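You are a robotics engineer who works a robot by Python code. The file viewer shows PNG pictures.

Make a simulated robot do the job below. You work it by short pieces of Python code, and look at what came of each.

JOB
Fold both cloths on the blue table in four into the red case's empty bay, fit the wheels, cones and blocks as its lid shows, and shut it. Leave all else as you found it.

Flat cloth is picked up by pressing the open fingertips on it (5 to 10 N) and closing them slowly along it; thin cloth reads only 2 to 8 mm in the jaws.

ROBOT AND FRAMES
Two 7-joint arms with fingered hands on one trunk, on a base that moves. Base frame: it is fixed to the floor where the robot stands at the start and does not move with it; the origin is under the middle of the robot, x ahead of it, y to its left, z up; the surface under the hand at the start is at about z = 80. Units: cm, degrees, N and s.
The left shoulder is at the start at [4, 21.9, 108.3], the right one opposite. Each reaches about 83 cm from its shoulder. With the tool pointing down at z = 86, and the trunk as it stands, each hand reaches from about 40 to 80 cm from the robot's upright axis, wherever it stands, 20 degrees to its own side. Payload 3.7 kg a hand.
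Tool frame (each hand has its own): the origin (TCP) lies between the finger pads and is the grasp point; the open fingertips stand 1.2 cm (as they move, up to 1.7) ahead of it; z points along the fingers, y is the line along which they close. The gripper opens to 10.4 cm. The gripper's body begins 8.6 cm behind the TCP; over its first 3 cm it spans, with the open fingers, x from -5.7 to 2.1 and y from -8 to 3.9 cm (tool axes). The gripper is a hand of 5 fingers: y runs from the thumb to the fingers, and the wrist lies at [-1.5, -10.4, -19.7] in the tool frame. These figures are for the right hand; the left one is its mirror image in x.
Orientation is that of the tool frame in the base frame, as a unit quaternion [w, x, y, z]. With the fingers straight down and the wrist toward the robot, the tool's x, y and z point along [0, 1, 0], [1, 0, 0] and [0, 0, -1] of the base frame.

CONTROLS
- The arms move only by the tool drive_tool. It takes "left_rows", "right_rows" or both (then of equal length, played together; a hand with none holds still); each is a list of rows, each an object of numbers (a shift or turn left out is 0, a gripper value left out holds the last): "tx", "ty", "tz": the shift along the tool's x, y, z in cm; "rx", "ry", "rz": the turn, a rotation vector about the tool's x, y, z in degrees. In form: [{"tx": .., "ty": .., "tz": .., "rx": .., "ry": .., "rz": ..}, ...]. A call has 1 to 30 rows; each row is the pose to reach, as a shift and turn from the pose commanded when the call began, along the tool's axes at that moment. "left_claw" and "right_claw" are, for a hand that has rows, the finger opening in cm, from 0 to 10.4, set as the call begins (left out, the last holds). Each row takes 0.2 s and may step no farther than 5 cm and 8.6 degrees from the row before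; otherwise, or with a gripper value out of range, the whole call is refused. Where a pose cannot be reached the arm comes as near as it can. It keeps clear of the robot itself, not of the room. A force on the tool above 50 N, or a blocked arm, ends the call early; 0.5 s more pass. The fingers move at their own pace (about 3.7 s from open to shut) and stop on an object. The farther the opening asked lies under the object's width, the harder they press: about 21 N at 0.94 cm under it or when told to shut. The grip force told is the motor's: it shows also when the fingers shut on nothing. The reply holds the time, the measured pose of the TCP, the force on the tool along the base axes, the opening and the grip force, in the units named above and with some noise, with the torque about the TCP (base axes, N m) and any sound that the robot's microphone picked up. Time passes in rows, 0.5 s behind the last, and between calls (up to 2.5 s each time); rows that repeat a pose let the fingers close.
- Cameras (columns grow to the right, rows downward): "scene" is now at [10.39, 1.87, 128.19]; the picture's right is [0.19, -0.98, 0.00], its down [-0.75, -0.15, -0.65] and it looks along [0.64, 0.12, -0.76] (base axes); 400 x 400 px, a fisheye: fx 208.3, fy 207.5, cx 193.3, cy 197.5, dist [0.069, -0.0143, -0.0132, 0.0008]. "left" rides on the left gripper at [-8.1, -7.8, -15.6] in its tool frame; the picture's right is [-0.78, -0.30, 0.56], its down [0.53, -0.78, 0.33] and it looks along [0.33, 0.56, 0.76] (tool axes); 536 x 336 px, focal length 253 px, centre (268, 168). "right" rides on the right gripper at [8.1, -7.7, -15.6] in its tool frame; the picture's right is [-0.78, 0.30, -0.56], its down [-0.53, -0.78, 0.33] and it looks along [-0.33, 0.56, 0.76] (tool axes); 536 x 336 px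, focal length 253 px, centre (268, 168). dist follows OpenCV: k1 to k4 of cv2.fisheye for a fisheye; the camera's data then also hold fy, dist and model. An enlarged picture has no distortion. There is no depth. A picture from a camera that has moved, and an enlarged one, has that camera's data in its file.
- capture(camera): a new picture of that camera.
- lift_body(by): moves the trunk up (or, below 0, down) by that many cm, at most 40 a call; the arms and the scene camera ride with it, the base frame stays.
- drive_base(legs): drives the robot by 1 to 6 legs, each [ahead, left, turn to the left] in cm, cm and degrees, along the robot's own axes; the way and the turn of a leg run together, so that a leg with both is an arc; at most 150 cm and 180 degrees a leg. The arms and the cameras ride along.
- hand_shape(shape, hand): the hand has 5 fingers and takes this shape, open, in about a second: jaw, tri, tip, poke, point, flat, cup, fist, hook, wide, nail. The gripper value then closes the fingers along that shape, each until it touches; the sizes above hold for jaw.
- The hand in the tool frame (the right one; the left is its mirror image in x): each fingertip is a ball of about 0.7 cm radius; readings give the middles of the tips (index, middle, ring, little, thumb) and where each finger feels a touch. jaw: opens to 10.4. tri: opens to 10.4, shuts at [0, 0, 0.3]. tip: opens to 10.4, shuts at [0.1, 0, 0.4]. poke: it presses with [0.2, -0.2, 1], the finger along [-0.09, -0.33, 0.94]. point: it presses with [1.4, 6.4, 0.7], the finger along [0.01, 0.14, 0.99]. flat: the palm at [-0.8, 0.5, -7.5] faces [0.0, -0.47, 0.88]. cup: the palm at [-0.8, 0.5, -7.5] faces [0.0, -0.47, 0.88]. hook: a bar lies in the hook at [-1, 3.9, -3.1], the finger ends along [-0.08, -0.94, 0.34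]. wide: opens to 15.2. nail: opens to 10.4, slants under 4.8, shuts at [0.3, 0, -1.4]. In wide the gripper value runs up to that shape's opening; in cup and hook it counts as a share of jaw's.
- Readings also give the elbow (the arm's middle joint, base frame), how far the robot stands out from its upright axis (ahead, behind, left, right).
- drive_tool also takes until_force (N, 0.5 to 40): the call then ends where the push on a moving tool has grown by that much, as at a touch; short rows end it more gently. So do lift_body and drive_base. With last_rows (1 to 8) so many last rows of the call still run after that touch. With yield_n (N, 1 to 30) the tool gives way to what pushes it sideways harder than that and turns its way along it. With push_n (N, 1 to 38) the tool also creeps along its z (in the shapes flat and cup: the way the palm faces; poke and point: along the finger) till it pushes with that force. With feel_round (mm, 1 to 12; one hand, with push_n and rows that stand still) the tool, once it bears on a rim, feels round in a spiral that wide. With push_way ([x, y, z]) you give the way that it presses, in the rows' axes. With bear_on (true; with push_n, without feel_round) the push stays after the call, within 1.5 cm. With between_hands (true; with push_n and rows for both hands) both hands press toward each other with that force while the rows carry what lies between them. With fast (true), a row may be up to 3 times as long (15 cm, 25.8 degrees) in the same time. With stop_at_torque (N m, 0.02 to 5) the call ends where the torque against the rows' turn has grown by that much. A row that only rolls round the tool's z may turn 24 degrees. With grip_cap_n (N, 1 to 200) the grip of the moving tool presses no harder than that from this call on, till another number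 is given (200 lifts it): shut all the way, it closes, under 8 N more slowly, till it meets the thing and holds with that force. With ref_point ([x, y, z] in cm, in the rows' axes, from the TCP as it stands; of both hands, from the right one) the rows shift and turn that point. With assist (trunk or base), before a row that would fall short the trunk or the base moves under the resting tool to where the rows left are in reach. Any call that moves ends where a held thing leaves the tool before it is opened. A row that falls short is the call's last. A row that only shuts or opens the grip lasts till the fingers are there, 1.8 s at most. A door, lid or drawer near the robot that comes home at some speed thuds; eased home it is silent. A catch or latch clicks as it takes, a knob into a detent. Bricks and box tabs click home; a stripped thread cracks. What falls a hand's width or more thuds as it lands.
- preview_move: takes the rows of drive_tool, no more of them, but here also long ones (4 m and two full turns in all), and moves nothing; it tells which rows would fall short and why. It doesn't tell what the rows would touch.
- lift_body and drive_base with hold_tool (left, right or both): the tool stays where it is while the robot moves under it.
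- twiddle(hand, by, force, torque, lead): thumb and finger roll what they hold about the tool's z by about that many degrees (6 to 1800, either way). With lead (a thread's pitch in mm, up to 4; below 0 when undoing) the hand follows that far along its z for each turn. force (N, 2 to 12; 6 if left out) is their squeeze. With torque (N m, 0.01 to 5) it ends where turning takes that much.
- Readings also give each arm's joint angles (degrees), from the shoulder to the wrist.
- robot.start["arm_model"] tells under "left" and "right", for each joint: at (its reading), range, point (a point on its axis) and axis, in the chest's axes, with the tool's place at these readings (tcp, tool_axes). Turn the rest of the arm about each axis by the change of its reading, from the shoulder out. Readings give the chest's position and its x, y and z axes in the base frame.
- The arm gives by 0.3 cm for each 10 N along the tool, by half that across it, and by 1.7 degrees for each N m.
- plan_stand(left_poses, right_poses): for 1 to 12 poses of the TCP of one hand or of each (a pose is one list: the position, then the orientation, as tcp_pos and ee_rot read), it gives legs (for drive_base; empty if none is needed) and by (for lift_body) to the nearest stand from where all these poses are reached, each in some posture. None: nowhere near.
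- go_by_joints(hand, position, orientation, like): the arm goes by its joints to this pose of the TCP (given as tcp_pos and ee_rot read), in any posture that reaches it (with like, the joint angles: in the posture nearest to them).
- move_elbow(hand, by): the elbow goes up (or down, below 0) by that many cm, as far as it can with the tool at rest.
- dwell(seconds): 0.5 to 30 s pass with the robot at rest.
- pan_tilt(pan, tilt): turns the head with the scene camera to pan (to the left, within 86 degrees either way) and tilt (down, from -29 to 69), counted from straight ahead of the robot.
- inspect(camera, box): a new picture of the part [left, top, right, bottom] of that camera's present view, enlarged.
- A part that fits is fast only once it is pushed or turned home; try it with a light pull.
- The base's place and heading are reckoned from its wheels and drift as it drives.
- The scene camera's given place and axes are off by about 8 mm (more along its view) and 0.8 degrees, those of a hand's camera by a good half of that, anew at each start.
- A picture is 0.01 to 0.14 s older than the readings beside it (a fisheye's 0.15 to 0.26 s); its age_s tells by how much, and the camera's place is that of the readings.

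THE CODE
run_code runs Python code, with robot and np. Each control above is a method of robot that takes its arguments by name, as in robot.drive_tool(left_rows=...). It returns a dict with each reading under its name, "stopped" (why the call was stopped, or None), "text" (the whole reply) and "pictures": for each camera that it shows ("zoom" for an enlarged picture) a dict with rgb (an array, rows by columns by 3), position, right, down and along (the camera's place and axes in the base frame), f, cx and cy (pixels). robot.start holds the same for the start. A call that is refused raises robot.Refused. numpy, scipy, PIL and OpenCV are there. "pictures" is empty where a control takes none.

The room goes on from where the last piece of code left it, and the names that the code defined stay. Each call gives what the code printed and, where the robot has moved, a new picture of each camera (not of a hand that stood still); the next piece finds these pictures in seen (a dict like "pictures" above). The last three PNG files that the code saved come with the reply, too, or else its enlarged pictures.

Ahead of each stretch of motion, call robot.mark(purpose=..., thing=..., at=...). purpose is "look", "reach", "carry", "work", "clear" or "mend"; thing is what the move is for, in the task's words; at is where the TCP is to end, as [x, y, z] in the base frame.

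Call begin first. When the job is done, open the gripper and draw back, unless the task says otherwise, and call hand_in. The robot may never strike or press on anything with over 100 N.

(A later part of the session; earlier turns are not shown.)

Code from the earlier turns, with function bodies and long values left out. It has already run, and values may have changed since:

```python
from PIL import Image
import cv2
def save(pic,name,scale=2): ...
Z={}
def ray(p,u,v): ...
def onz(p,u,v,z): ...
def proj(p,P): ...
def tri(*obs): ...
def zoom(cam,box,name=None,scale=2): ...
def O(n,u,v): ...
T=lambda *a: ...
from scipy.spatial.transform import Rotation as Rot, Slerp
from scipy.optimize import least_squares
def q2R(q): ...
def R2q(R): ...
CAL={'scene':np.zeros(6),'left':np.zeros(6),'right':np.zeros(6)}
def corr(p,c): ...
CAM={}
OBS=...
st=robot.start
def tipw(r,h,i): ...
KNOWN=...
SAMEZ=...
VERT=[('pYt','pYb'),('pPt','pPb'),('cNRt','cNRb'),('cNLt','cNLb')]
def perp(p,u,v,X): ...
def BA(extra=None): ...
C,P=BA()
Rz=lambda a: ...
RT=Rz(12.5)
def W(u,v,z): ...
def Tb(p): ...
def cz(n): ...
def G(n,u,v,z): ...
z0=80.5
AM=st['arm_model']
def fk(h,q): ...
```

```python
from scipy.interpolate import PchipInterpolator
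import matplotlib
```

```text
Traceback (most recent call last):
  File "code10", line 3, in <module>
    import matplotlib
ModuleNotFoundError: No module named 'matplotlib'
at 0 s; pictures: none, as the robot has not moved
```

```python
from scipy.interpolate import PchipInterpolator
from PIL import ImageDraw
RD=np.array([[0,1,0],[1,0,0],[0,0,-1]],float).T
def ORI(yaw=0,pitch=0,roll=0):
    # yaw about vertical in table frame; pitch>0: fingers point along tool y (forward); roll about tool y
    return RT@Rz(yaw)@RD@Rot.from_euler('x',-pitch,degrees=True).as_matrix()@Rot.from_euler('y',roll,degrees=True).as_matrix()
last={'r':st}
def pose(h,r=None):
    r=r or last['r']; return np.array(r[h+'_tcp_pos'],float),q2R(r[h+'_ee_rot'])
CMD={h:pose(h) for h in ['left','right']}
def sync(*hs):
    for h in hs or ['left','right']: CMD[h]=pose(h)
def torows(h,poses):
    p0,R0=CMD[h]; rows=[]
    for p,R in poses:
        t=R0.T@(p-p0); w=np.degrees(Rot.from_matrix(R0.T@R).as_rotvec())
        rows.append(dict(zip(['tx','ty','tz','rx','ry','rz'],[round(float(a),3) for a in np.r_[t,w]])))
    return rows
def curve(start,wps,knots=None):
    ps=np.array([start[0]]+[w[0] for w in wps]); Rs=Rot.from_matrix(np.array([start[1]]+[w[1] for w in wps]))
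    d=np.maximum(np.linalg.norm(np.diff(ps,axis=0),axis=1),np.degrees((Rs[:-1].inv()*Rs[1:]).magnitude())*0.55)+1e-3
    s=np.r_[0,np.cumsum(d)]/d.sum() if knots is None else knots
    return PchipInterpolator(s,ps),Slerp(s,Rs),d
def ease(n,a=0.25):
    t=np.arange(1,n+1)/n
    if a<=0: return t
    v=1/(1-a)
    return np.clip(np.where(t<a,v*t*t/(2*a),np.where(t>1-a,1-v*(1-t)**2/(2*a),v*(t-a/2))),0,1)
def plan(wp,step=4.0,a=0.2,n=None,same=False,starts=None):
    starts=starts or CMD
    cs={h:curve(starts[h],w) for h,w in wp.items()}
    if same:
        d=np.max([c[2] for c in cs.values()],axis=0); k=np.r_[0,np.cumsum(d)]/d.sum()
        cs={h:curve(starts[h],w,k) for h,w in wp.items()}
    for m in ([n] if n else range(2,200)):
        s=ease(m,a); out={}; ok=True
        for h,(f,g,_) in cs.items():
            ps=np.vstack([starts[h][0],f(s)]); Rs=g(np.r_[0,s])
            if np.linalg.norm(np.diff(ps,axis=0),axis=1).max()>step or np.degrees((Rs[:-1].inv()*Rs[1:]).magnitude()).max()>8.3: ok=False
            out[h]=list(zip(ps[1:],Rs[1:].as_matrix()))
        if ok or n: return out
def show(r,hs=('left','right')):
    print('t',r['t'],'stopped',r['stopped'])
    for h in hs:
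        print(' ',h,'T',Tb(r[h+'_tcp_pos']),'F',Tb(r[h+'_force']),'open',r[h+'_opening'],'grip',r[h+'_finger_force'],'q',r[h+'_joint angles'])
def run(paths,claw={},hold=0,quiet=False,**kw):
    paths={h:list(p)+[p[-1]]*hold for h,p in paths.items()}
    N=len(next(iter(paths.values()))); k=int(np.ceil(N/30)); cuts=np.linspace(0,N,k+1).astype(int)
    for i in range(k):
        a={}
        for h,p in paths.items():
            a[h+'_rows']=torows(h,p[cuts[i]:cuts[i+1]])
            if h in claw: a[h+'_claw']=claw[h]
        r=robot.drive_tool(**a,**kw); last['r']=r
        for h,p in paths.items():
            e=p[cuts[i+1]-1]
            if r['stopped'] or 'push_n' in kw or 'yield_n' in kw or np.linalg.norm(pose(h)[0]-e[0])>0.6: sync(h)
            else: CMD[h]=e
        if r['stopped']: break
    if not quiet: show(r,tuple(paths))
    return r
def prev(wp):
    r=robot.preview_move(**{h+'_rows':torows(h,w) for h,w in wp.items()}); print(r['text']); return r
def topview(p,z,ur,vr,res=20,name=None,grid=5):
    us=np.arange(ur[1],ur[0],-1/res); vs=np.arange(vr[1],vr[0],-1/res)
    UU,VV=np.meshgrid(us,vs,indexing='ij'); Pw=np.stack([UU,VV,np.full_like(UU,z)],-1)@RT.T
    q=Pw-p['position']; x=q@p['right'];y=q@p['down'];zz=q@p['along']
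    if p.get('model')=='fisheye':
        r=np.hypot(x,y);t=np.arctan2(r,zz);k=p['dist'];td=t*(1+k[0]*t**2+k[1]*t**4+k[2]*t**6+k[3]*t**8)
        mx=p['cx']+p['f']*td*x/r; my=p['cy']+p['fy']*td*y/r
    else: mx=p['cx']+p['f']*x/zz; my=p['cy']+p['f']*y/zz
    img=cv2.remap(p['rgb'],(mx-0.5).astype(np.float32),(my-0.5).astype(np.float32),cv2.INTER_CUBIC)
    if name:
        im=Image.fromarray(img); d=ImageDraw.Draw(im,'RGBA')
        for u in np.arange(np.ceil(ur[0]/grid)*grid,ur[1],grid):
            yy=(ur[1]-u)*res; d.line([(0,yy),(im.width,yy)],fill=(255,255,255,70)); d.text((2,yy),'%g'%u,fill=(255,255,0,255))
        for v in np.arange(np.ceil(vr[0]/grid)*grid,vr[1],grid):
            xx=(vr[1]-v)*res; d.line([(xx,0),(xx,im.height)],fill=(255,255,255,70)); d.text((xx+2,2),'%g'%v,fill=(255,255,0,255))
        im.save(name+'.png')
    return img
topview(cz('Sorange'),80.6,(28,66),(-8,34),name='tv1')
topview(cz('Sblue'),80.6,(28,66),(-38,2),name='tv2')
oL=np.array([46.7,22.4]);oR=np.array([45.7,0.6])
YL,YR=-3.5-10,-3.5+10
prev({'left':[(W(*oL,90),ORI(YL)),(W(*oL,81.8),ORI(YL)),(W(*oL,96),ORI(YL)),(W(oL[0]+10,oL[1],96),ORI(YL)),(W(oL[0]-3,oL[1],83),ORI(YL,25))],
      'right':[(W(*oR,90),ORI(YR)),(W(*oR,81.8),ORI(YR)),(W(*oR,96),ORI(YR)),(W(oR[0]+10,oR[1],96),ORI(YR)),(W(oR[0]-3,oR[1],83),ORI(YR,25))]});
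print(Tb(ORI(0,25)[:,2]))
```

```text
every row is in reach
left fingertips at the last pose, as now bent (base frame): [[43.1, 30.6, 85.3], [43.3, 32.3, 85.3], [43.2, 34.0, 85.7], [42.2, 35.5, 87.3], [32.5, 31.3, 80.5]]
right fingertips at the last pose, as now bent (base frame): [[46.4, 12.1, 85.3], [47.0, 10.5, 85.3], [47.4, 8.8, 85.6], [47.0, 7.1, 87.3], [36.5, 8.0, 80.4]]
[ 0.42  0.   -0.91]
at 0 s; pictures: scene, tv1.png, tv2.png
```

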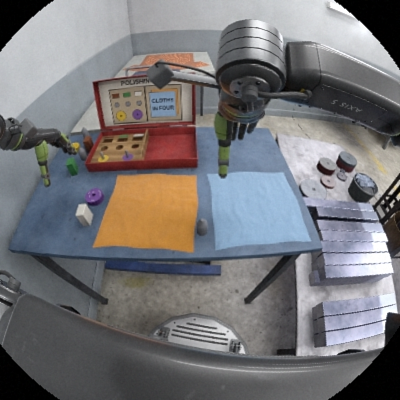

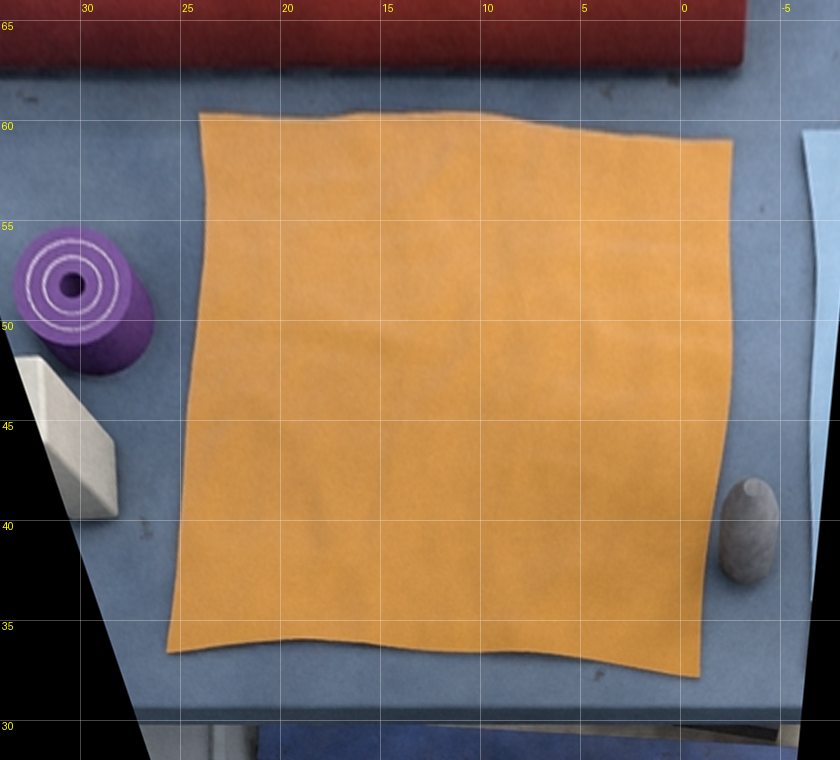

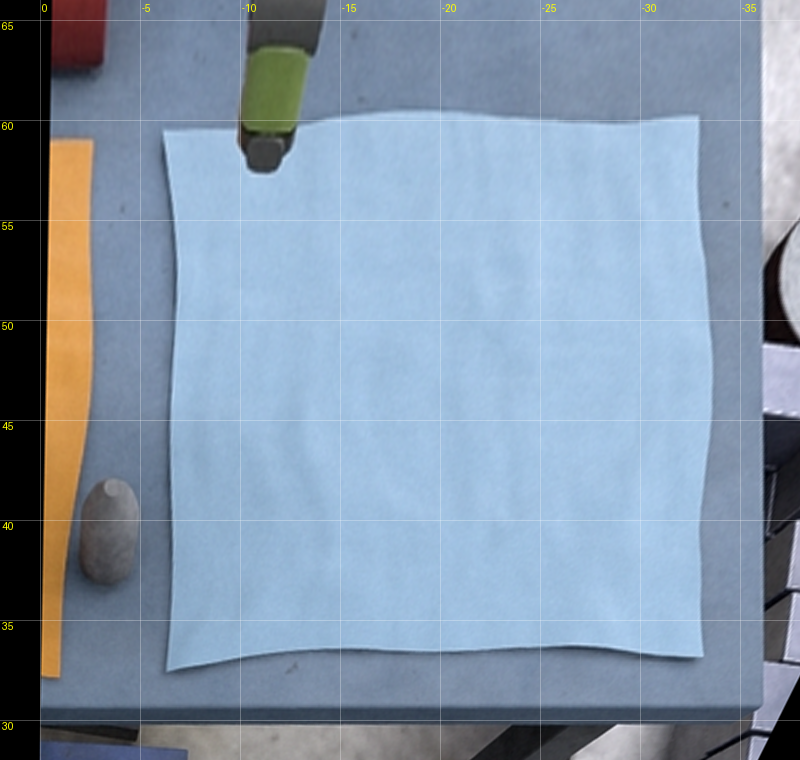

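```python
oL=np.array([47.05,21.7]);oR=np.array([45.75,0.6])
YL,YR=-3.5-11,-3.5+11
robot.mark(purpose='reach',thing='orange cloth',at=W(*oR,82).tolist())
pl=plan({'left':[(W(47,23,92),ORI(YL)),(W(*oL,84),ORI(YL))],'right':[(W(45.5,-0.5,92),ORI(YR)),(W(*oR,84),ORI(YR))]},step=3.0)
r=run(pl,claw={'left':5,'right':5})
print(r['text'])
```

```text
t 3.1 stopped None
  left T [46.97 21.69 84.15] F [0.  0.  0.3] open 4.93 grip 0.0 q [14.6, 70.1, -14.6, 130.7, 50.9, -75.2, 42.6]
  right T [45.64  0.58 84.17] F [0.  0.  0.1] open 4.99 grip 0.0 q [92.8, 6.4, -100.7, 102.1, -127.2, 72.8, -95.1]
t: 3.1
left_tcp_pos: [41.16, 31.34, 84.15]
left_ee_rot: [0.001, 0.719, 0.695, 0.0]
left_force: [0.0, 0.0, 0.3]
left_moment: [0.01, 0.02, -0.01]
left_opening: 4.93
left_finger_force: 0.0
left_shape: jaw
left_fingertips: [[-0.57, 3.17, 0.38], [1.15, 3.18, 0.42], [2.75, 3.31, 0.05], [4.25, 3.41, -1.2], [-0.01, -3.25, 0.31]]
left_joint angles: [14.6, 70.1, -14.6, 130.7, 50.9, -75.2, 42.6]
left_elbow: [8.7, 51.59, 97.91]
right_tcp_pos: [44.43, 10.44, 84.17]
right_ee_rot: [0.001, 0.574, 0.819, -0.001]
right_force: [0.0, 0.0, 0.1]
right_moment: [-0.01, 0.01, 0.0]
right_opening: 4.99
right_finger_force: 0.0
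right_shape: jaw
right_fingertips: [[0.58, 3.21, 0.41], [-1.15, 3.25, 0.32], [-2.64, 3.32, -0.01], [-4.27, 3.45, -1.22], [0.03, -3.2, 0.29]]
right_joint angles: [92.8, 6.4, -100.7, 102.1, -127.2, 72.8, -95.1]
right_elbow: [35.68, -23.51, 109.38]
left joints allow a turn about the tool's z of: [220.0, -110.0]
right joints allow a turn about the tool's z of: [100.0, -50.0]
trunk travel left (down, up): [-32.0, 15.1]
robot x, y, heading: [0.53, 0.24, 0.2]
stands out: [51.0, 39.0, 59.0, 29.0]
chest position: [0.12, 0.2, 108.21]
chest axes: [[1.0, 0.0, -0.0012], [0.0, 1.0, -0.0019], [0.0012, 0.0019, 1.0]]
head pan, tilt: [11.2, 49.5]
at 3 s; pictures: scene, right, left
```

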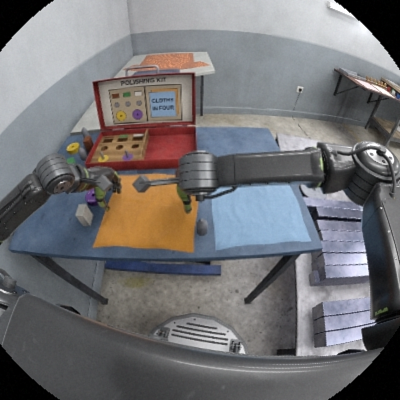

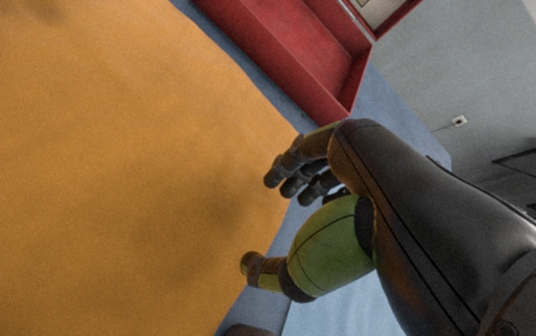

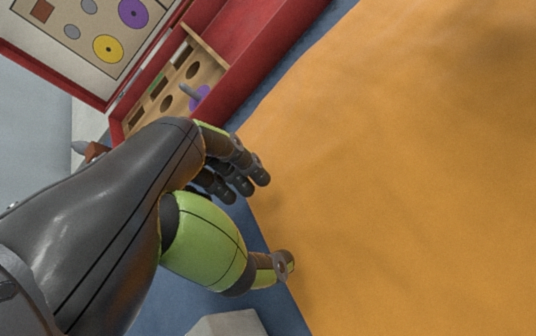

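```python
zoom('scene',[55,125,105,180],'Sparts2'); CAM['Sparts2']='scene'
robot.mark(purpose='reach',thing='orange cloth',at=W(*oR,81.7).tolist())
pl=plan({'left':[(W(*oL,82.3),ORI(YL))],'right':[(W(*oR,82.3),ORI(YR))]},n=2,a=0)
r=run(pl,hold=3,push_n=7)
print(r['text'])
```

```text
t 4.7 stopped None
  left T [47.03 21.62 81.32] F [-0.88 -0.73  6.7 ] open 4.99 grip 0.1 q [10.7, 68.9, -16.0, 129.3, 46.5, -71.3, 42.7]
  right T [45.61  0.51 81.  ] F [-0.15  0.24  0.2 ] open 4.99 grip 0.1 q [89.6, 5.8, -103.5, 100.9, -131.1, 70.9, -93.5]
t: 4.7
left_tcp_pos: [41.23, 31.29, 81.32]
left_ee_rot: [0.002, 0.719, 0.695, 0.0]
left_force: [-0.7, -0.9, 6.7]
left_mean force: [-0.24, -0.49, 2.56]
left_moment: [0.03, 0.12, 0.01]
left_opening: 4.99
left_finger_force: 0.1
left_shape: jaw
left_fingertips: [[-0.57, 3.17, 0.38], [1.15, 3.18, 0.42], [2.75, 3.31, 0.05], [4.25, 3.41, -1.2], [-0.01, -3.25, 0.31]]
left_touch: [-, -, -, -, [-0.39, -3.85, 1.17]]
left_joint angles: [10.7, 68.9, -16.0, 129.3, 46.5, -71.3, 42.7]
left_elbow: [8.1, 51.29, 96.9]
right_tcp_pos: [44.42, 10.37, 81.0]
right_ee_rot: [0.001, 0.574, 0.819, -0.001]
right_force: [-0.2, 0.2, 0.2]
right_mean force: [0.15, 0.2, 0.06]
right_moment: [-0.02, -0.01, -0.01]
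right_opening: 4.99
right_finger_force: 0.1
right_shape: jaw
right_fingertips: [[0.58, 3.21, 0.41], [-1.15, 3.25, 0.32], [-2.64, 3.32, -0.01], [-4.27, 3.45, -1.22], [0.03, -3.2, 0.29]]
right_joint angles: [89.6, 5.8, -103.5, 100.9, -131.1, 70.9, -93.5]
right_elbow: [35.72, -23.19, 107.59]
left joints allow a turn about the tool's z of: [210.0, -50.0]
right joints allow a turn about the tool's z of: [90.0, -50.0]
trunk travel left (down, up): [-32.0, 15.1]
robot x, y, heading: [0.53, 0.24, 0.2]
stands out: [51.0, 39.0, 59.0, 29.0]
chest position: [0.06, 0.14, 108.23]
chest axes: [[1.0, 0.0, -0.0006], [0.0, 1.0, -0.0013], [0.0006, 0.0013, 1.0]]
head pan, tilt: [11.2, 49.5]
at 5 s; pictures: scene, right, left, Sparts2.png
```

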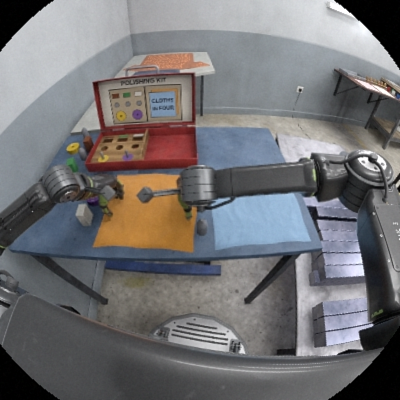

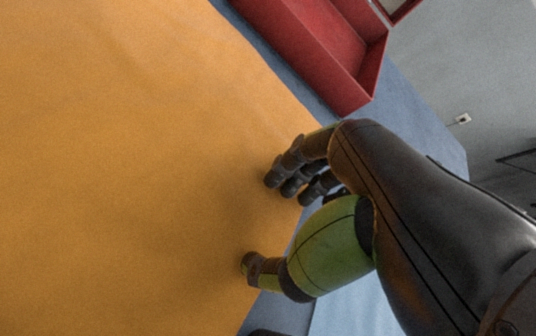

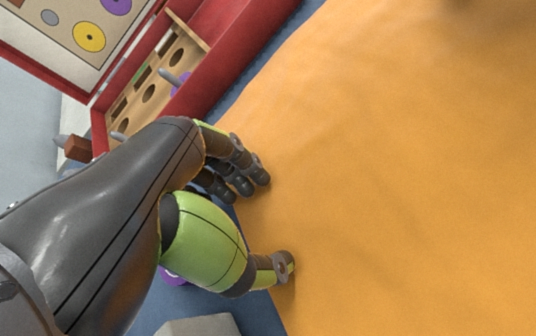

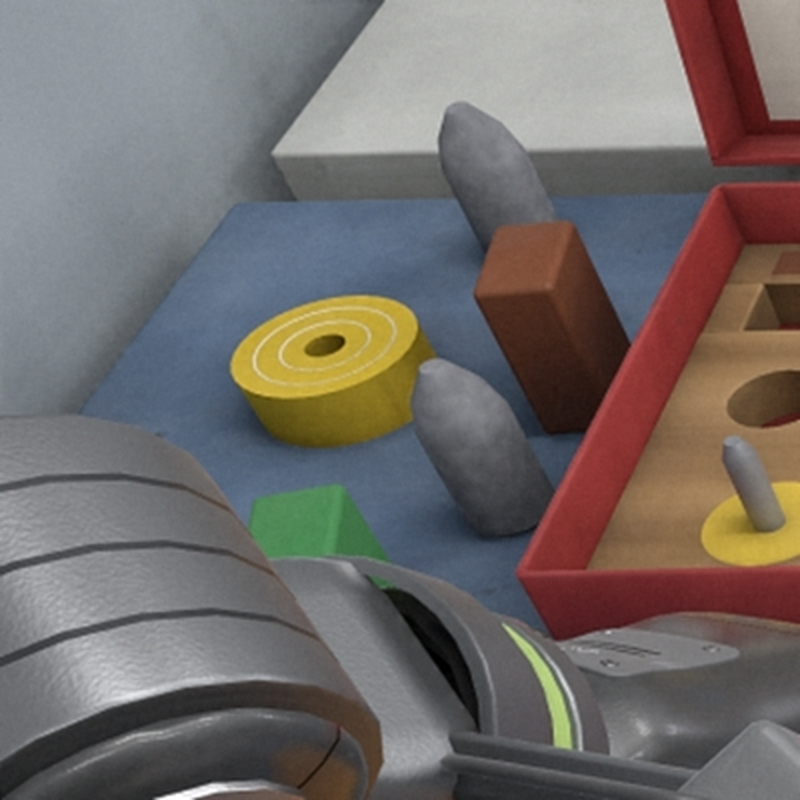

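```python
def stay(hs,n): return {h:[CMD[h]]*n for h in hs}
def touch(r):
    for l in r['text'].split('\n'):
        if 'touch' in l or 'moment' in l or 'mean' in l: print(l)
r=run(stay(['left','right'],4),push_n=8); touch(r)
```

```text
t 6.0 stopped None
  left T [46.97 21.61 81.31] F [-0.52  0.42  8.4 ] open 5.02 grip 0.1 q [10.9, 68.7, -16.2, 129.2, 46.3, -71.5, 42.8]
  right T [45.65  0.55 80.95] F [0.26 0.25 8.1 ] open 4.99 grip 0.2 q [89.5, 5.8, -103.4, 100.5, -130.9, 70.7, -93.8]
left_mean force: [-0.59, -0.24, 7.3]
left_moment: [0.0, 0.21, 0.01]
left_touch: [-, -, -, -, [-0.39, -3.68, 1.12]]
right_mean force: [0.11, 0.14, 6.87]
right_moment: [-0.09, 0.19, 0.0]
at 6 s; pictures: scene
```

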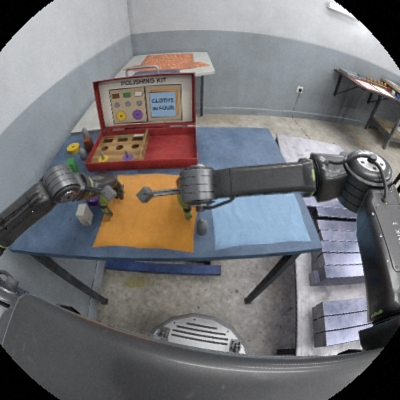

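```python
robot.mark(purpose='work',thing='orange cloth',at=W(*oR,81).tolist())
pl={h:[(CMD[h][0],CMD[h][1]@Rot.from_euler('x',1.0,degrees=True).as_matrix())]*9 for h in ['left','right']}
r=run(pl,claw={'left':0,'right':0},push_n=8); touch(r)
print(r['left_fingertips'],r['right_fingertips'])
```

```text
t 8.2 stopped None
  left T [46.91 21.63 81.45] F [-1.9  -1.63 11.1 ] open 0.0 grip 11.3 q [12.2, 68.3, -16.7, 128.8, 47.2, -72.8, 42.1]
  right T [45.58  0.65 81.06] F [-0.39  1.01  9.1 ] open 0.0 grip 0.1 q [89.6, 5.7, -103.1, 99.9, -129.6, 70.4, -94.7]
left_mean force: [0.83, -1.38, 8.6]
left_moment: [0.06, 0.13, 0.0]
left_touch: [-, -, -, -, [-0.46, -1.55, 1.34]]
right_mean force: [-0.58, 0.95, 8.11]
right_moment: [-0.08, 0.06, -0.01]
[[-0.65, 1.86, 0.45], [1.12, 0.28, 0.53], [2.85, 0.03, 0.07], [4.24, 0.18, -1.18], [-0.07, -1.04, 0.48]] [[0.64, 0.67, 0.48], [-1.12, 0.25, 0.5], [-2.82, -0.03, 0.03], [-4.19, 0.28, -1.19], [0.0, -1.12, 0.53]]
at 9 s; pictures: scene, right, left
```

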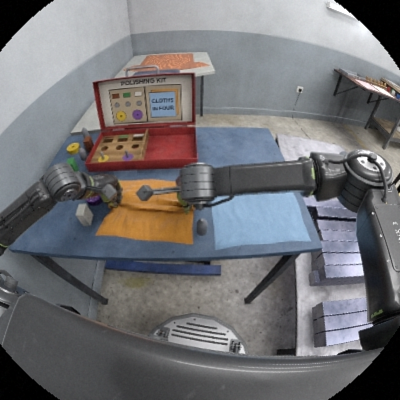

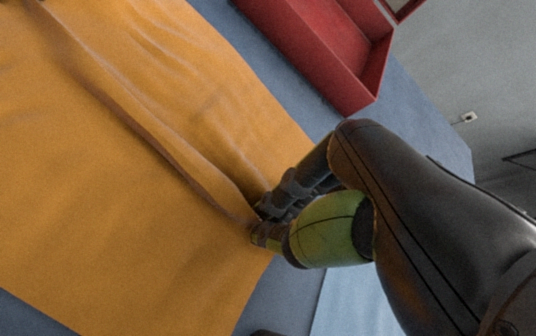

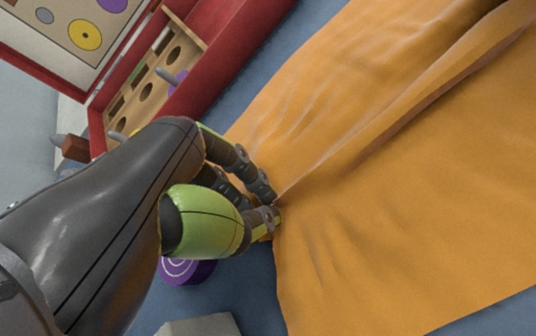

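```python
zoom('left',[200,150,340,270],'a');zoom('right',[190,160,330,280],'b');zoom('scene',[85,160,215,260],'c')
```

```text
at 9 s; pictures: a.png, b.png, c.png
```

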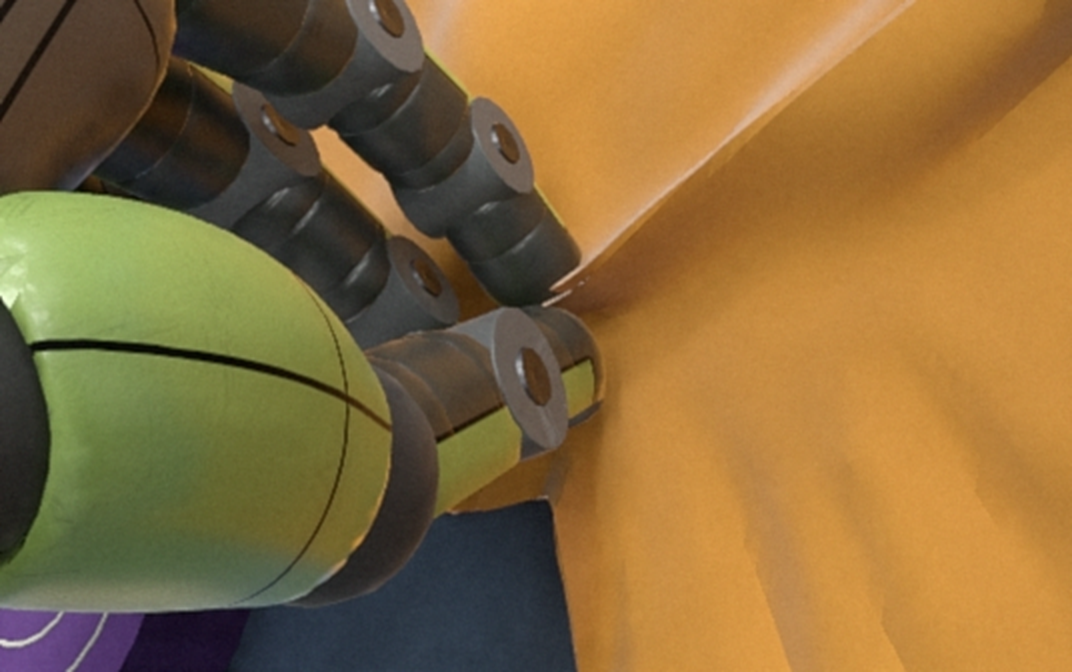

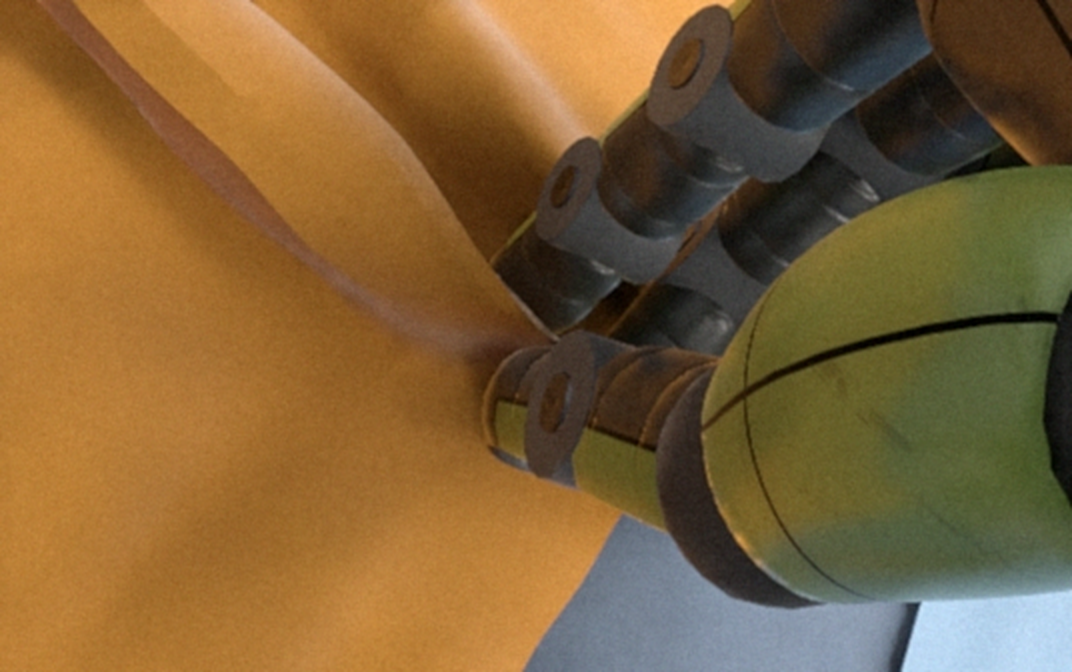

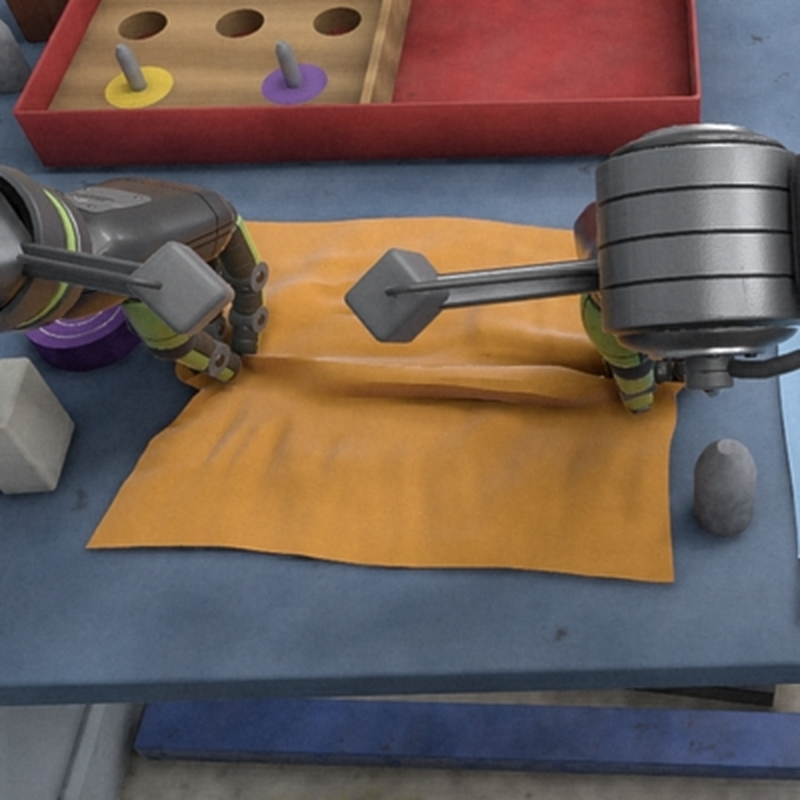

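```python
robot.mark(purpose='work',thing='orange cloth',at=W(*oR,95).tolist())
pl=plan({'left':[(W(*oL,87),ORI(YL))],'right':[(W(*oR,87),ORI(YR))]},step=1.3,a=0.2)
r=run(pl); touch(r)
print(r['left_fingertips'],r['right_fingertips'])
zoom('scene',[85,150,215,260],'c');
```

```text
t 10.7 stopped None
  left T [47.16 21.72 86.47] F [-0.28 -2.19 -0.1 ] open 0.0 grip 20.9 q [20.2, 69.6, -14.7, 130.5, 54.8, -80.0, 41.4]
  right T [45.8   0.57 86.5 ] F [0.5  2.25 0.  ] open 0.0 grip 20.9 q [95.3, 6.7, -98.8, 102.2, -123.8, 73.6, -96.7]
left_moment: [-0.01, -0.01, -0.02]
right_moment: [0.0, 0.03, -0.02]
[[-0.77, 1.46, 0.35], [1.11, -0.13, 0.35], [2.72, 0.36, 0.11], [4.19, 0.54, -1.16], [-0.47, 0.09, 0.17]] [[0.56, 0.43, 0.38], [-1.19, 0.25, 0.48], [-2.82, -0.03, 0.03], [-4.22, 0.04, -1.24], [-0.05, -0.95, 0.45]]
at 11 s; pictures: scene, right, left, c.png
```

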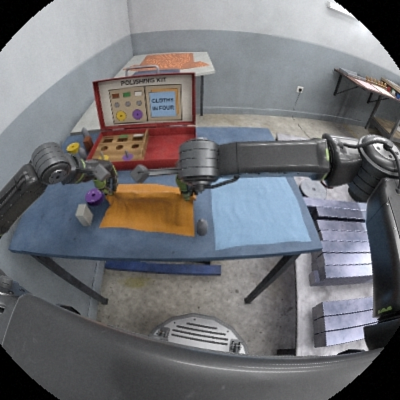

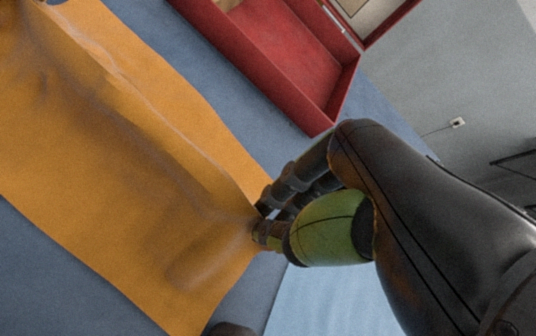

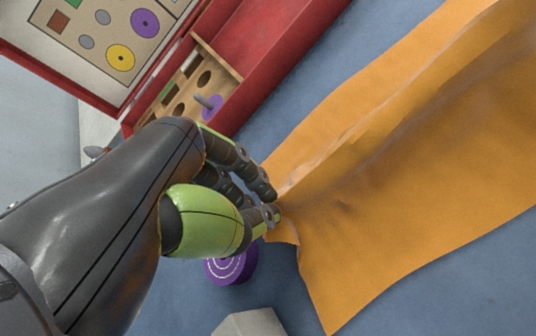

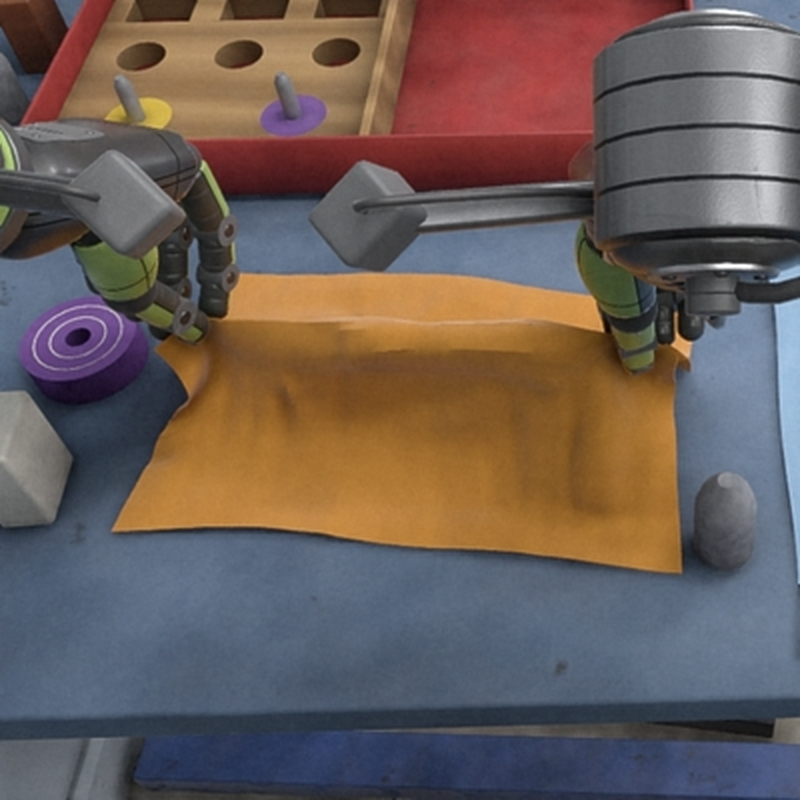

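```python
sync()
oL2=oL+[0,-0.2];oR2=oR+[0,0.2]
pl=plan({'left':[(W(*oL2,95.5),ORI(YL))],'right':[(W(*oR2,95.5),ORI(YR))]},step=1.6,a=0.25)
r=run(pl); touch(r); sync()
zoom('scene',[85,140,215,260],'c');
```

```text
t 12.9 stopped None
  left T [47.02 21.53 95.49] F [-0.11 -0.49 -0.2 ] open 0.0 grip 20.7 q [39.9, 67.4, -14.7, 129.5, 66.3, -95.0, 40.3]
  right T [45.79  0.71 95.45] F [ 0.06  0.29 -0.3 ] open 0.0 grip 20.9 q [103.7, 7.2, -91.0, 100.8, -112.5, 78.5, -102.5]
left_moment: [0.03, -0.01, 0.01]
right_moment: [0.0, -0.01, -0.01]
at 14 s; pictures: scene, right, left, c.png
```

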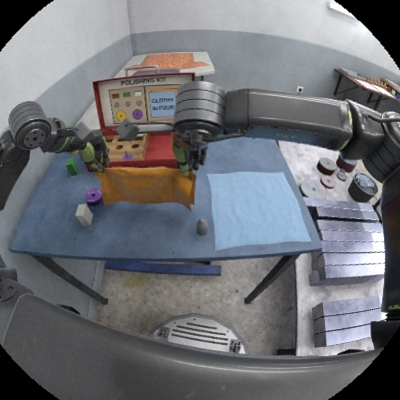

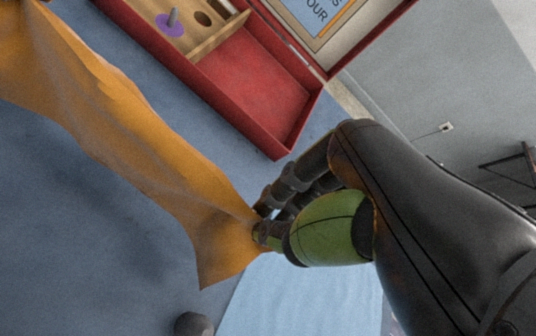

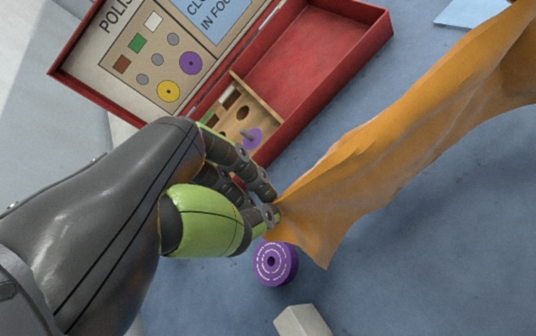

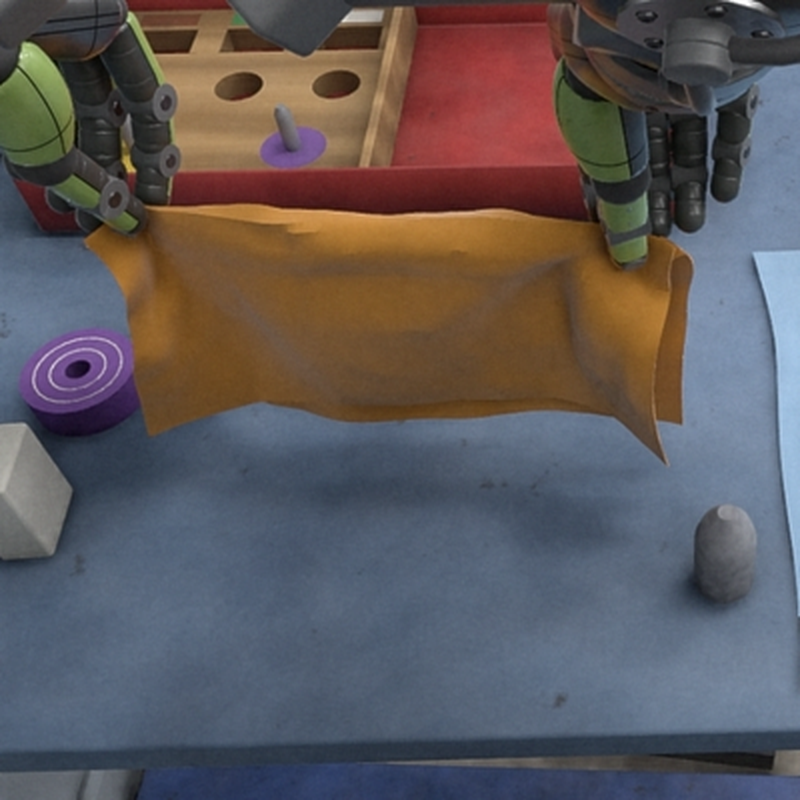

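```python
def cs(cam): return corr(seen[cam],CAL[cam])
def cp(n,cam): return corr(Z[n],CAL[cam])
def TT(*obs):
    X,e=tri(*obs); return Tb(X),e
print(TT((cp('c','scene'),668/2,464/2),(cs('right'),200,289)))
print(TT((cp('c','scene'),152/2,435/2),(cs('left'),326,270)))
a=ORI(-90);b=ORI(90)
prev({'left':[(W(50,21,92),ORI(-45)),(W(45.5,13,88),a),(W(45.5,11,81.5),a)],'right':[(W(56,0,92),ORI(45)),(W(54,9,88),b),(W(54,11,81.5),b)]});
prev({'left':[(W(56,21,92),ORI(-45)),(W(54,13,88),a),(W(54,11,81.5),a)],'right':[(W(50,0,92),ORI(45)),(W(45.5,9,88),b),(W(45.5,11,81.5),b)]});
```

```text
(array([41.11, -0.8 , 85.44]), [0.02, 0.02])
(array([44.75, 23.67, 83.75]), [0.08, 0.08])
right hand would fall short: row 2, 3 (row 2: joint 7 at its end (1 is at the shoulder); short by 9.8 cm and 45.0 degrees; the last pose is in reach with the trunk moved by -5.0 cm; with assist the robot looks for a place from which the rows are in reach)
left fingertips at the last pose, as now bent (base frame): [[41.8, 19.0, 81.2], [43.1, 21.0, 81.2], [44.9, 20.8, 81.4], [46.3, 20.9, 82.7], [41.8, 20.4, 81.4]]
right fingertips at the last pose, as now bent (base frame): [[49.7, 22.8, 81.1], [51.6, 22.9, 81.0], [53.1, 23.1, 81.6], [54.4, 23.5, 82.8], [50.6, 21.6, 81.1]]
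right hand would fall short: row 2, 3 (row 2: joint 7 at its end (1 is at the shoulder); short by 7.9 cm and 33.0 degrees; another posture of the arm reaches the last pose; with assist the robot looks for a place from which the rows are in reach)
left fingertips at the last pose, as now bent (base frame): [[50.1, 20.8, 81.2], [51.4, 22.8, 81.2], [53.2, 22.6, 81.4], [54.6, 22.7, 82.8], [50.1, 22.2, 81.4]]
right fingertips at the last pose, as now bent (base frame): [[41.4, 21.0, 81.1], [43.3, 21.1, 81.0], [44.8, 21.3, 81.5], [46.1, 21.6, 82.7], [42.3, 19.8, 81.1]]
at 14 s; pictures: scene
```

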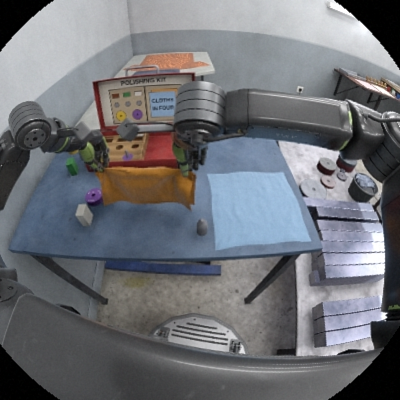

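```python
def pair(c,z,yaw,sep,psi,roll=0,pitch=0):
    c=np.array(c,float); l=np.array([-np.sin(np.radians(yaw)),np.cos(np.radians(yaw))])
    Rp=RT@Rz(yaw)@Rot.from_euler('y',-pitch,degrees=True).as_matrix()@Rz(-yaw)@RT.T
    return {'left':(W(*(c+l*sep/2),z),Rp@ORI(yaw-psi,0,-roll)),'right':(W(*(c-l*sep/2),z),Rp@ORI(yaw+psi,0,roll))}
def seq(*ps): return {h:[p[h] for p in ps] for h in ps[0]}
t=pair((50,11),81.2,0,8.5,27,10)
for h,sx in [('left',-1),('right',1)]:
    print(h,'cam',Tb(t[h][0]+t[h][1]@[8.1*sx,-7.7,-15.6]),'wrist',Tb(t[h][0]+t[h][1]@[-1.5*sx,-10.4,-19.7]))
```

```text
left cam [40.75 14.05 97.97] wrist [ 42.96  24.34 100.34]
right cam [40.75  7.95 97.97] wrist [ 42.96  -2.34 100.34]
at 14 s; pictures: none, as the robot has not moved
```

```python
for yaw in [-90,-60,-45]:
    print(yaw)
    prev(seq(pair((50,11),90,yaw/2,16,27,10),pair((50,11),86,yaw,9,28,10),pair((50,11),81.2,yaw,9,28,10),pair((50,11),96,yaw,9,28,10),pair((53,9),96,yaw/2,9,28,10),pair((56,7),96,0,9,28,10)))
```

```text
-90
right hand would fall short: row 2, 3, 4, 5 (row 2: joint 2 at its end (1 is at the shoulder); short by 1.7 cm and 10.0 degrees; another posture of the arm reaches the last pose; with assist the robot looks for a place from which the rows are in reach)
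left fingertips at the last pose, as now bent (base frame): [[53.4, 22.3, 95.9], [52.2, 24.3, 95.6], [53.3, 25.8, 95.5], [53.9, 27.3, 96.5], [52.2, 23.0, 96.0]]
right fingertips at the last pose, as now bent (base frame): [[54.0, 15.4, 95.7], [55.0, 13.8, 95.3], [55.9, 12.4, 95.5], [57.0, 11.3, 96.5], [53.4, 13.9, 95.6]]
-60
every row is in reach
left fingertips at the last pose, as now bent (base frame): [[53.4, 22.3, 95.9], [52.2, 24.3, 95.6], [53.3, 25.8, 95.5], [53.9, 27.3, 96.5], [52.2, 23.0, 96.0]]
right fingertips at the last pose, as now bent (base frame): [[54.0, 15.4, 95.7], [55.0, 13.8, 95.3], [55.9, 12.4, 95.5], [57.0, 11.3, 96.5], [53.4, 13.9, 95.6]]
-45
every row is in reach
left fingertips at the last pose, as now bent (base frame): [[53.4, 22.3, 95.9], [52.2, 24.3, 95.6], [53.3, 25.8, 95.5], [53.9, 27.3, 96.5], [52.2, 23.0, 96.0]]
right fingertips at the last pose, as now bent (base frame): [[54.0, 15.4, 95.7], [55.0, 13.8, 95.3], [55.9, 12.4, 95.5], [57.0, 11.3, 96.5], [53.4, 13.9, 95.6]]
at 14 s; pictures: scene
```

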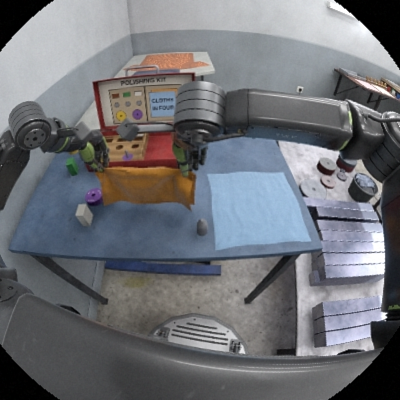

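```python
def fl(yaw): a=np.radians(yaw); return np.array([np.cos(a),np.sin(a)]),np.array([-np.sin(a),np.cos(a)])
sep=np.linalg.norm(CMD['left'][0]-CMD['right'][0]); print(sep)
c=np.array([50,10.8]); yw=13; f,l=fl(yw)
ps=[pair(c+8.3*f,95,yw,sep,11),pair(c+7.0*f,92.4,yw,sep,11),pair(c+4*f,90.3,yw,sep,11,0,2),pair(c,86.7,yw,sep,11,0,5),pair(c-3*f,83.8,yw,sep,11,0,8),pair(c-4.8*f,82.5,yw,sep,11,0,10)]
prev(seq(*ps))
p1=plan(seq(ps[0]),step=2.0,a=0.35)
p2=plan(seq(*ps[1:]),step=1.4,a=0.15,same=True,starts=ps[0])
print(len(p1['left']),len(p2['left']))
```

```text
20.864268499039213
left hand would fall short: row 6 (row 6: joint 4 at its end (1 is at the shoulder); short by 1.0 cm and 1.0 degrees; the last pose is in reach with the trunk moved by 5.0 cm; with assist the robot looks for a place from which the rows are in reach)
left fingertips at the last pose, as now bent (base frame): [[39.3, 28.5, 82.4], [37.3, 29.7, 82.2], [37.4, 31.5, 82.5], [37.0, 32.8, 83.9], [37.9, 28.4, 82.4]]
right fingertips at the last pose, as now bent (base frame): [[46.7, 10.7, 82.1], [47.6, 9.0, 82.1], [48.3, 7.7, 82.6], [49.0, 6.5, 83.8], [46.0, 9.4, 81.9]]
12 16
at 14 s; pictures: scene
```

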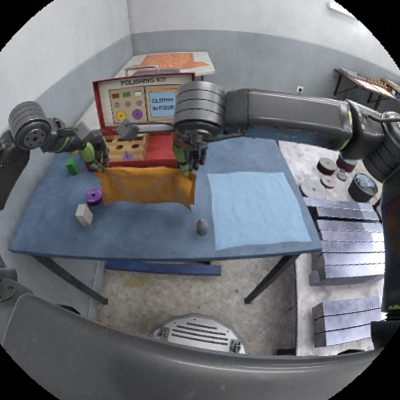

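```python
c=np.array([50.5,10.8]); yw=11; f,l=fl(yw)
ps=[pair(c+8.0*f,95,yw,sep,11),pair(c+6.8*f,92.4,yw,sep,11),pair(c+4*f,90.3,yw,sep,11,0,1),pair(c,86.7,yw,sep,11,0,2),pair(c-3*f,83.8,yw,sep,11,0,3),pair(c-4.8*f,82.4,yw,sep,11,0,4)]
r=prev(seq(*ps))
if 'every row' in r['text']:
    p1=plan(seq(ps[0]),step=2.0,a=0.35)
    p2=plan(seq(*ps[1:]),step=1.4,a=0.15,same=True,starts=ps[0])
    robot.mark(purpose='work',thing='orange cloth',at=ps[-1]['right'][0].tolist())
    r=run({h:p1[h]+p2[h] for h in p1}); sync()
    zoom('scene',[85,150,215,260],'c');
```

```text
every row is in reach
left fingertips at the last pose, as now bent (base frame): [[40.1, 28.8, 82.2], [38.0, 30.1, 82.1], [38.2, 31.9, 82.3], [38.1, 33.3, 83.7], [38.6, 28.8, 82.3]]
right fingertips at the last pose, as now bent (base frame): [[46.8, 10.8, 82.0], [47.6, 9.1, 81.9], [48.3, 7.7, 82.4], [49.1, 6.6, 83.6], [46.1, 9.5, 81.9]]
t 19.6 stopped None
  left T [43.86 20.11 82.38] F [-0.29  0.06  0.4 ] open 0.0 grip 21.1 q [15.3, 67.3, -24.9, 141.0, 31.5, -86.0, 66.1]
  right T [47.8  -0.27 82.36] F [0.31 0.03 0.2 ] open 0.0 grip 21.2 q [88.0, 11.9, -100.4, 101.0, -132.9, 60.3, -111.0]
at 20 s; pictures: scene, right, left, c.png
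```

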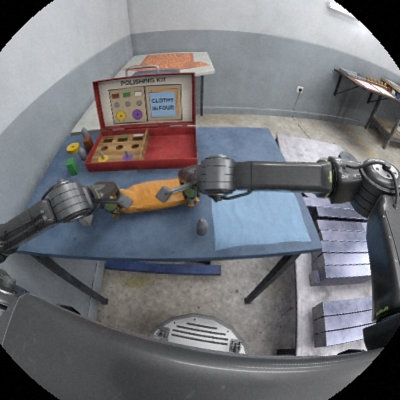

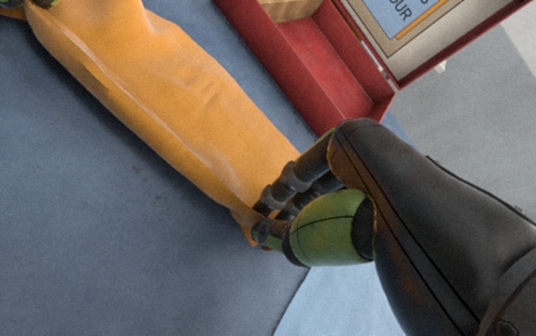

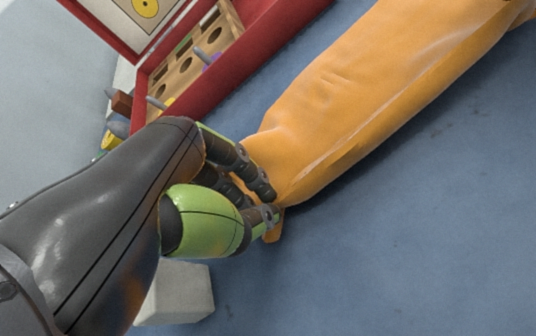

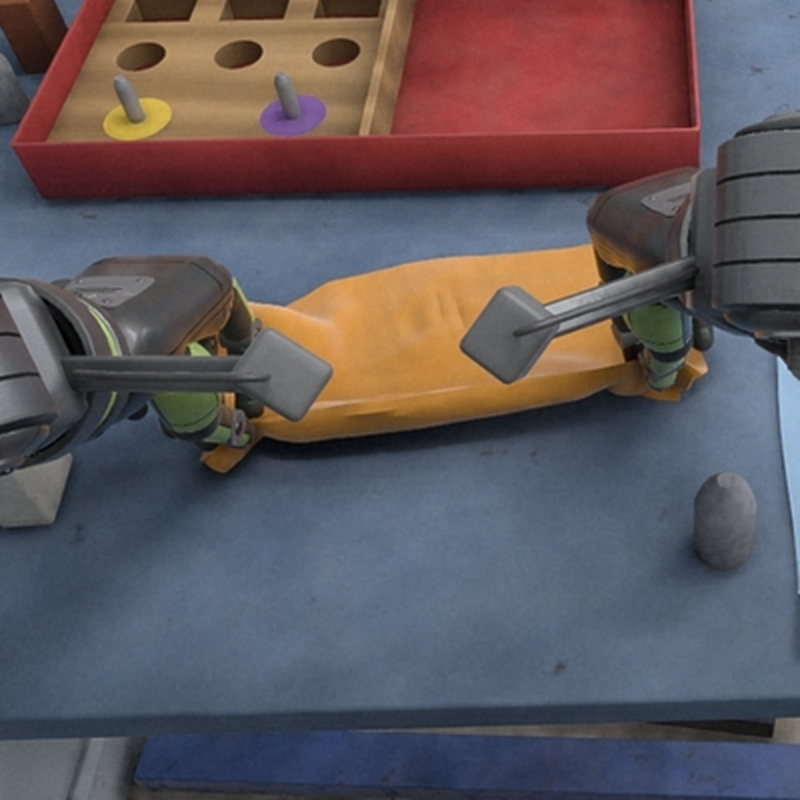

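```python
robot.mark(purpose='clear',thing='orange cloth',at=(CMD['right'][0]+[0,0,9]).tolist())
e=ps[-1]
up=pair(c-4.5*f,92,yw,sep+3,11)
p2=plan(seq(up),step=2.0,a=0.3)
r=run({h:[CMD[h]]*5+p2[h] for h in p2},claw={'left':3.5,'right':3.5}); sync()
zoom('scene',[85,150,215,260],'c');
topview(cp('c','scene'),80.5,(33,66),(-10,34),name='tv1');
```

```text
t 23.8 stopped None
  left T [43.73 21.59 91.99] F [-0.15  0.24 -0.1 ] open 3.51 grip 0.1 q [33.2, 68.8, -16.5, 139.9, 56.5, -100.0, 60.7]
  right T [48.31 -1.82 92.  ] F [0.14 0.17 0.  ] open 3.51 grip 0.0 q [98.4, 14.0, -93.2, 99.4, -113.5, 65.3, -121.7]
at 24 s; pictures: scene, right, left, c.png, tv1.png
```

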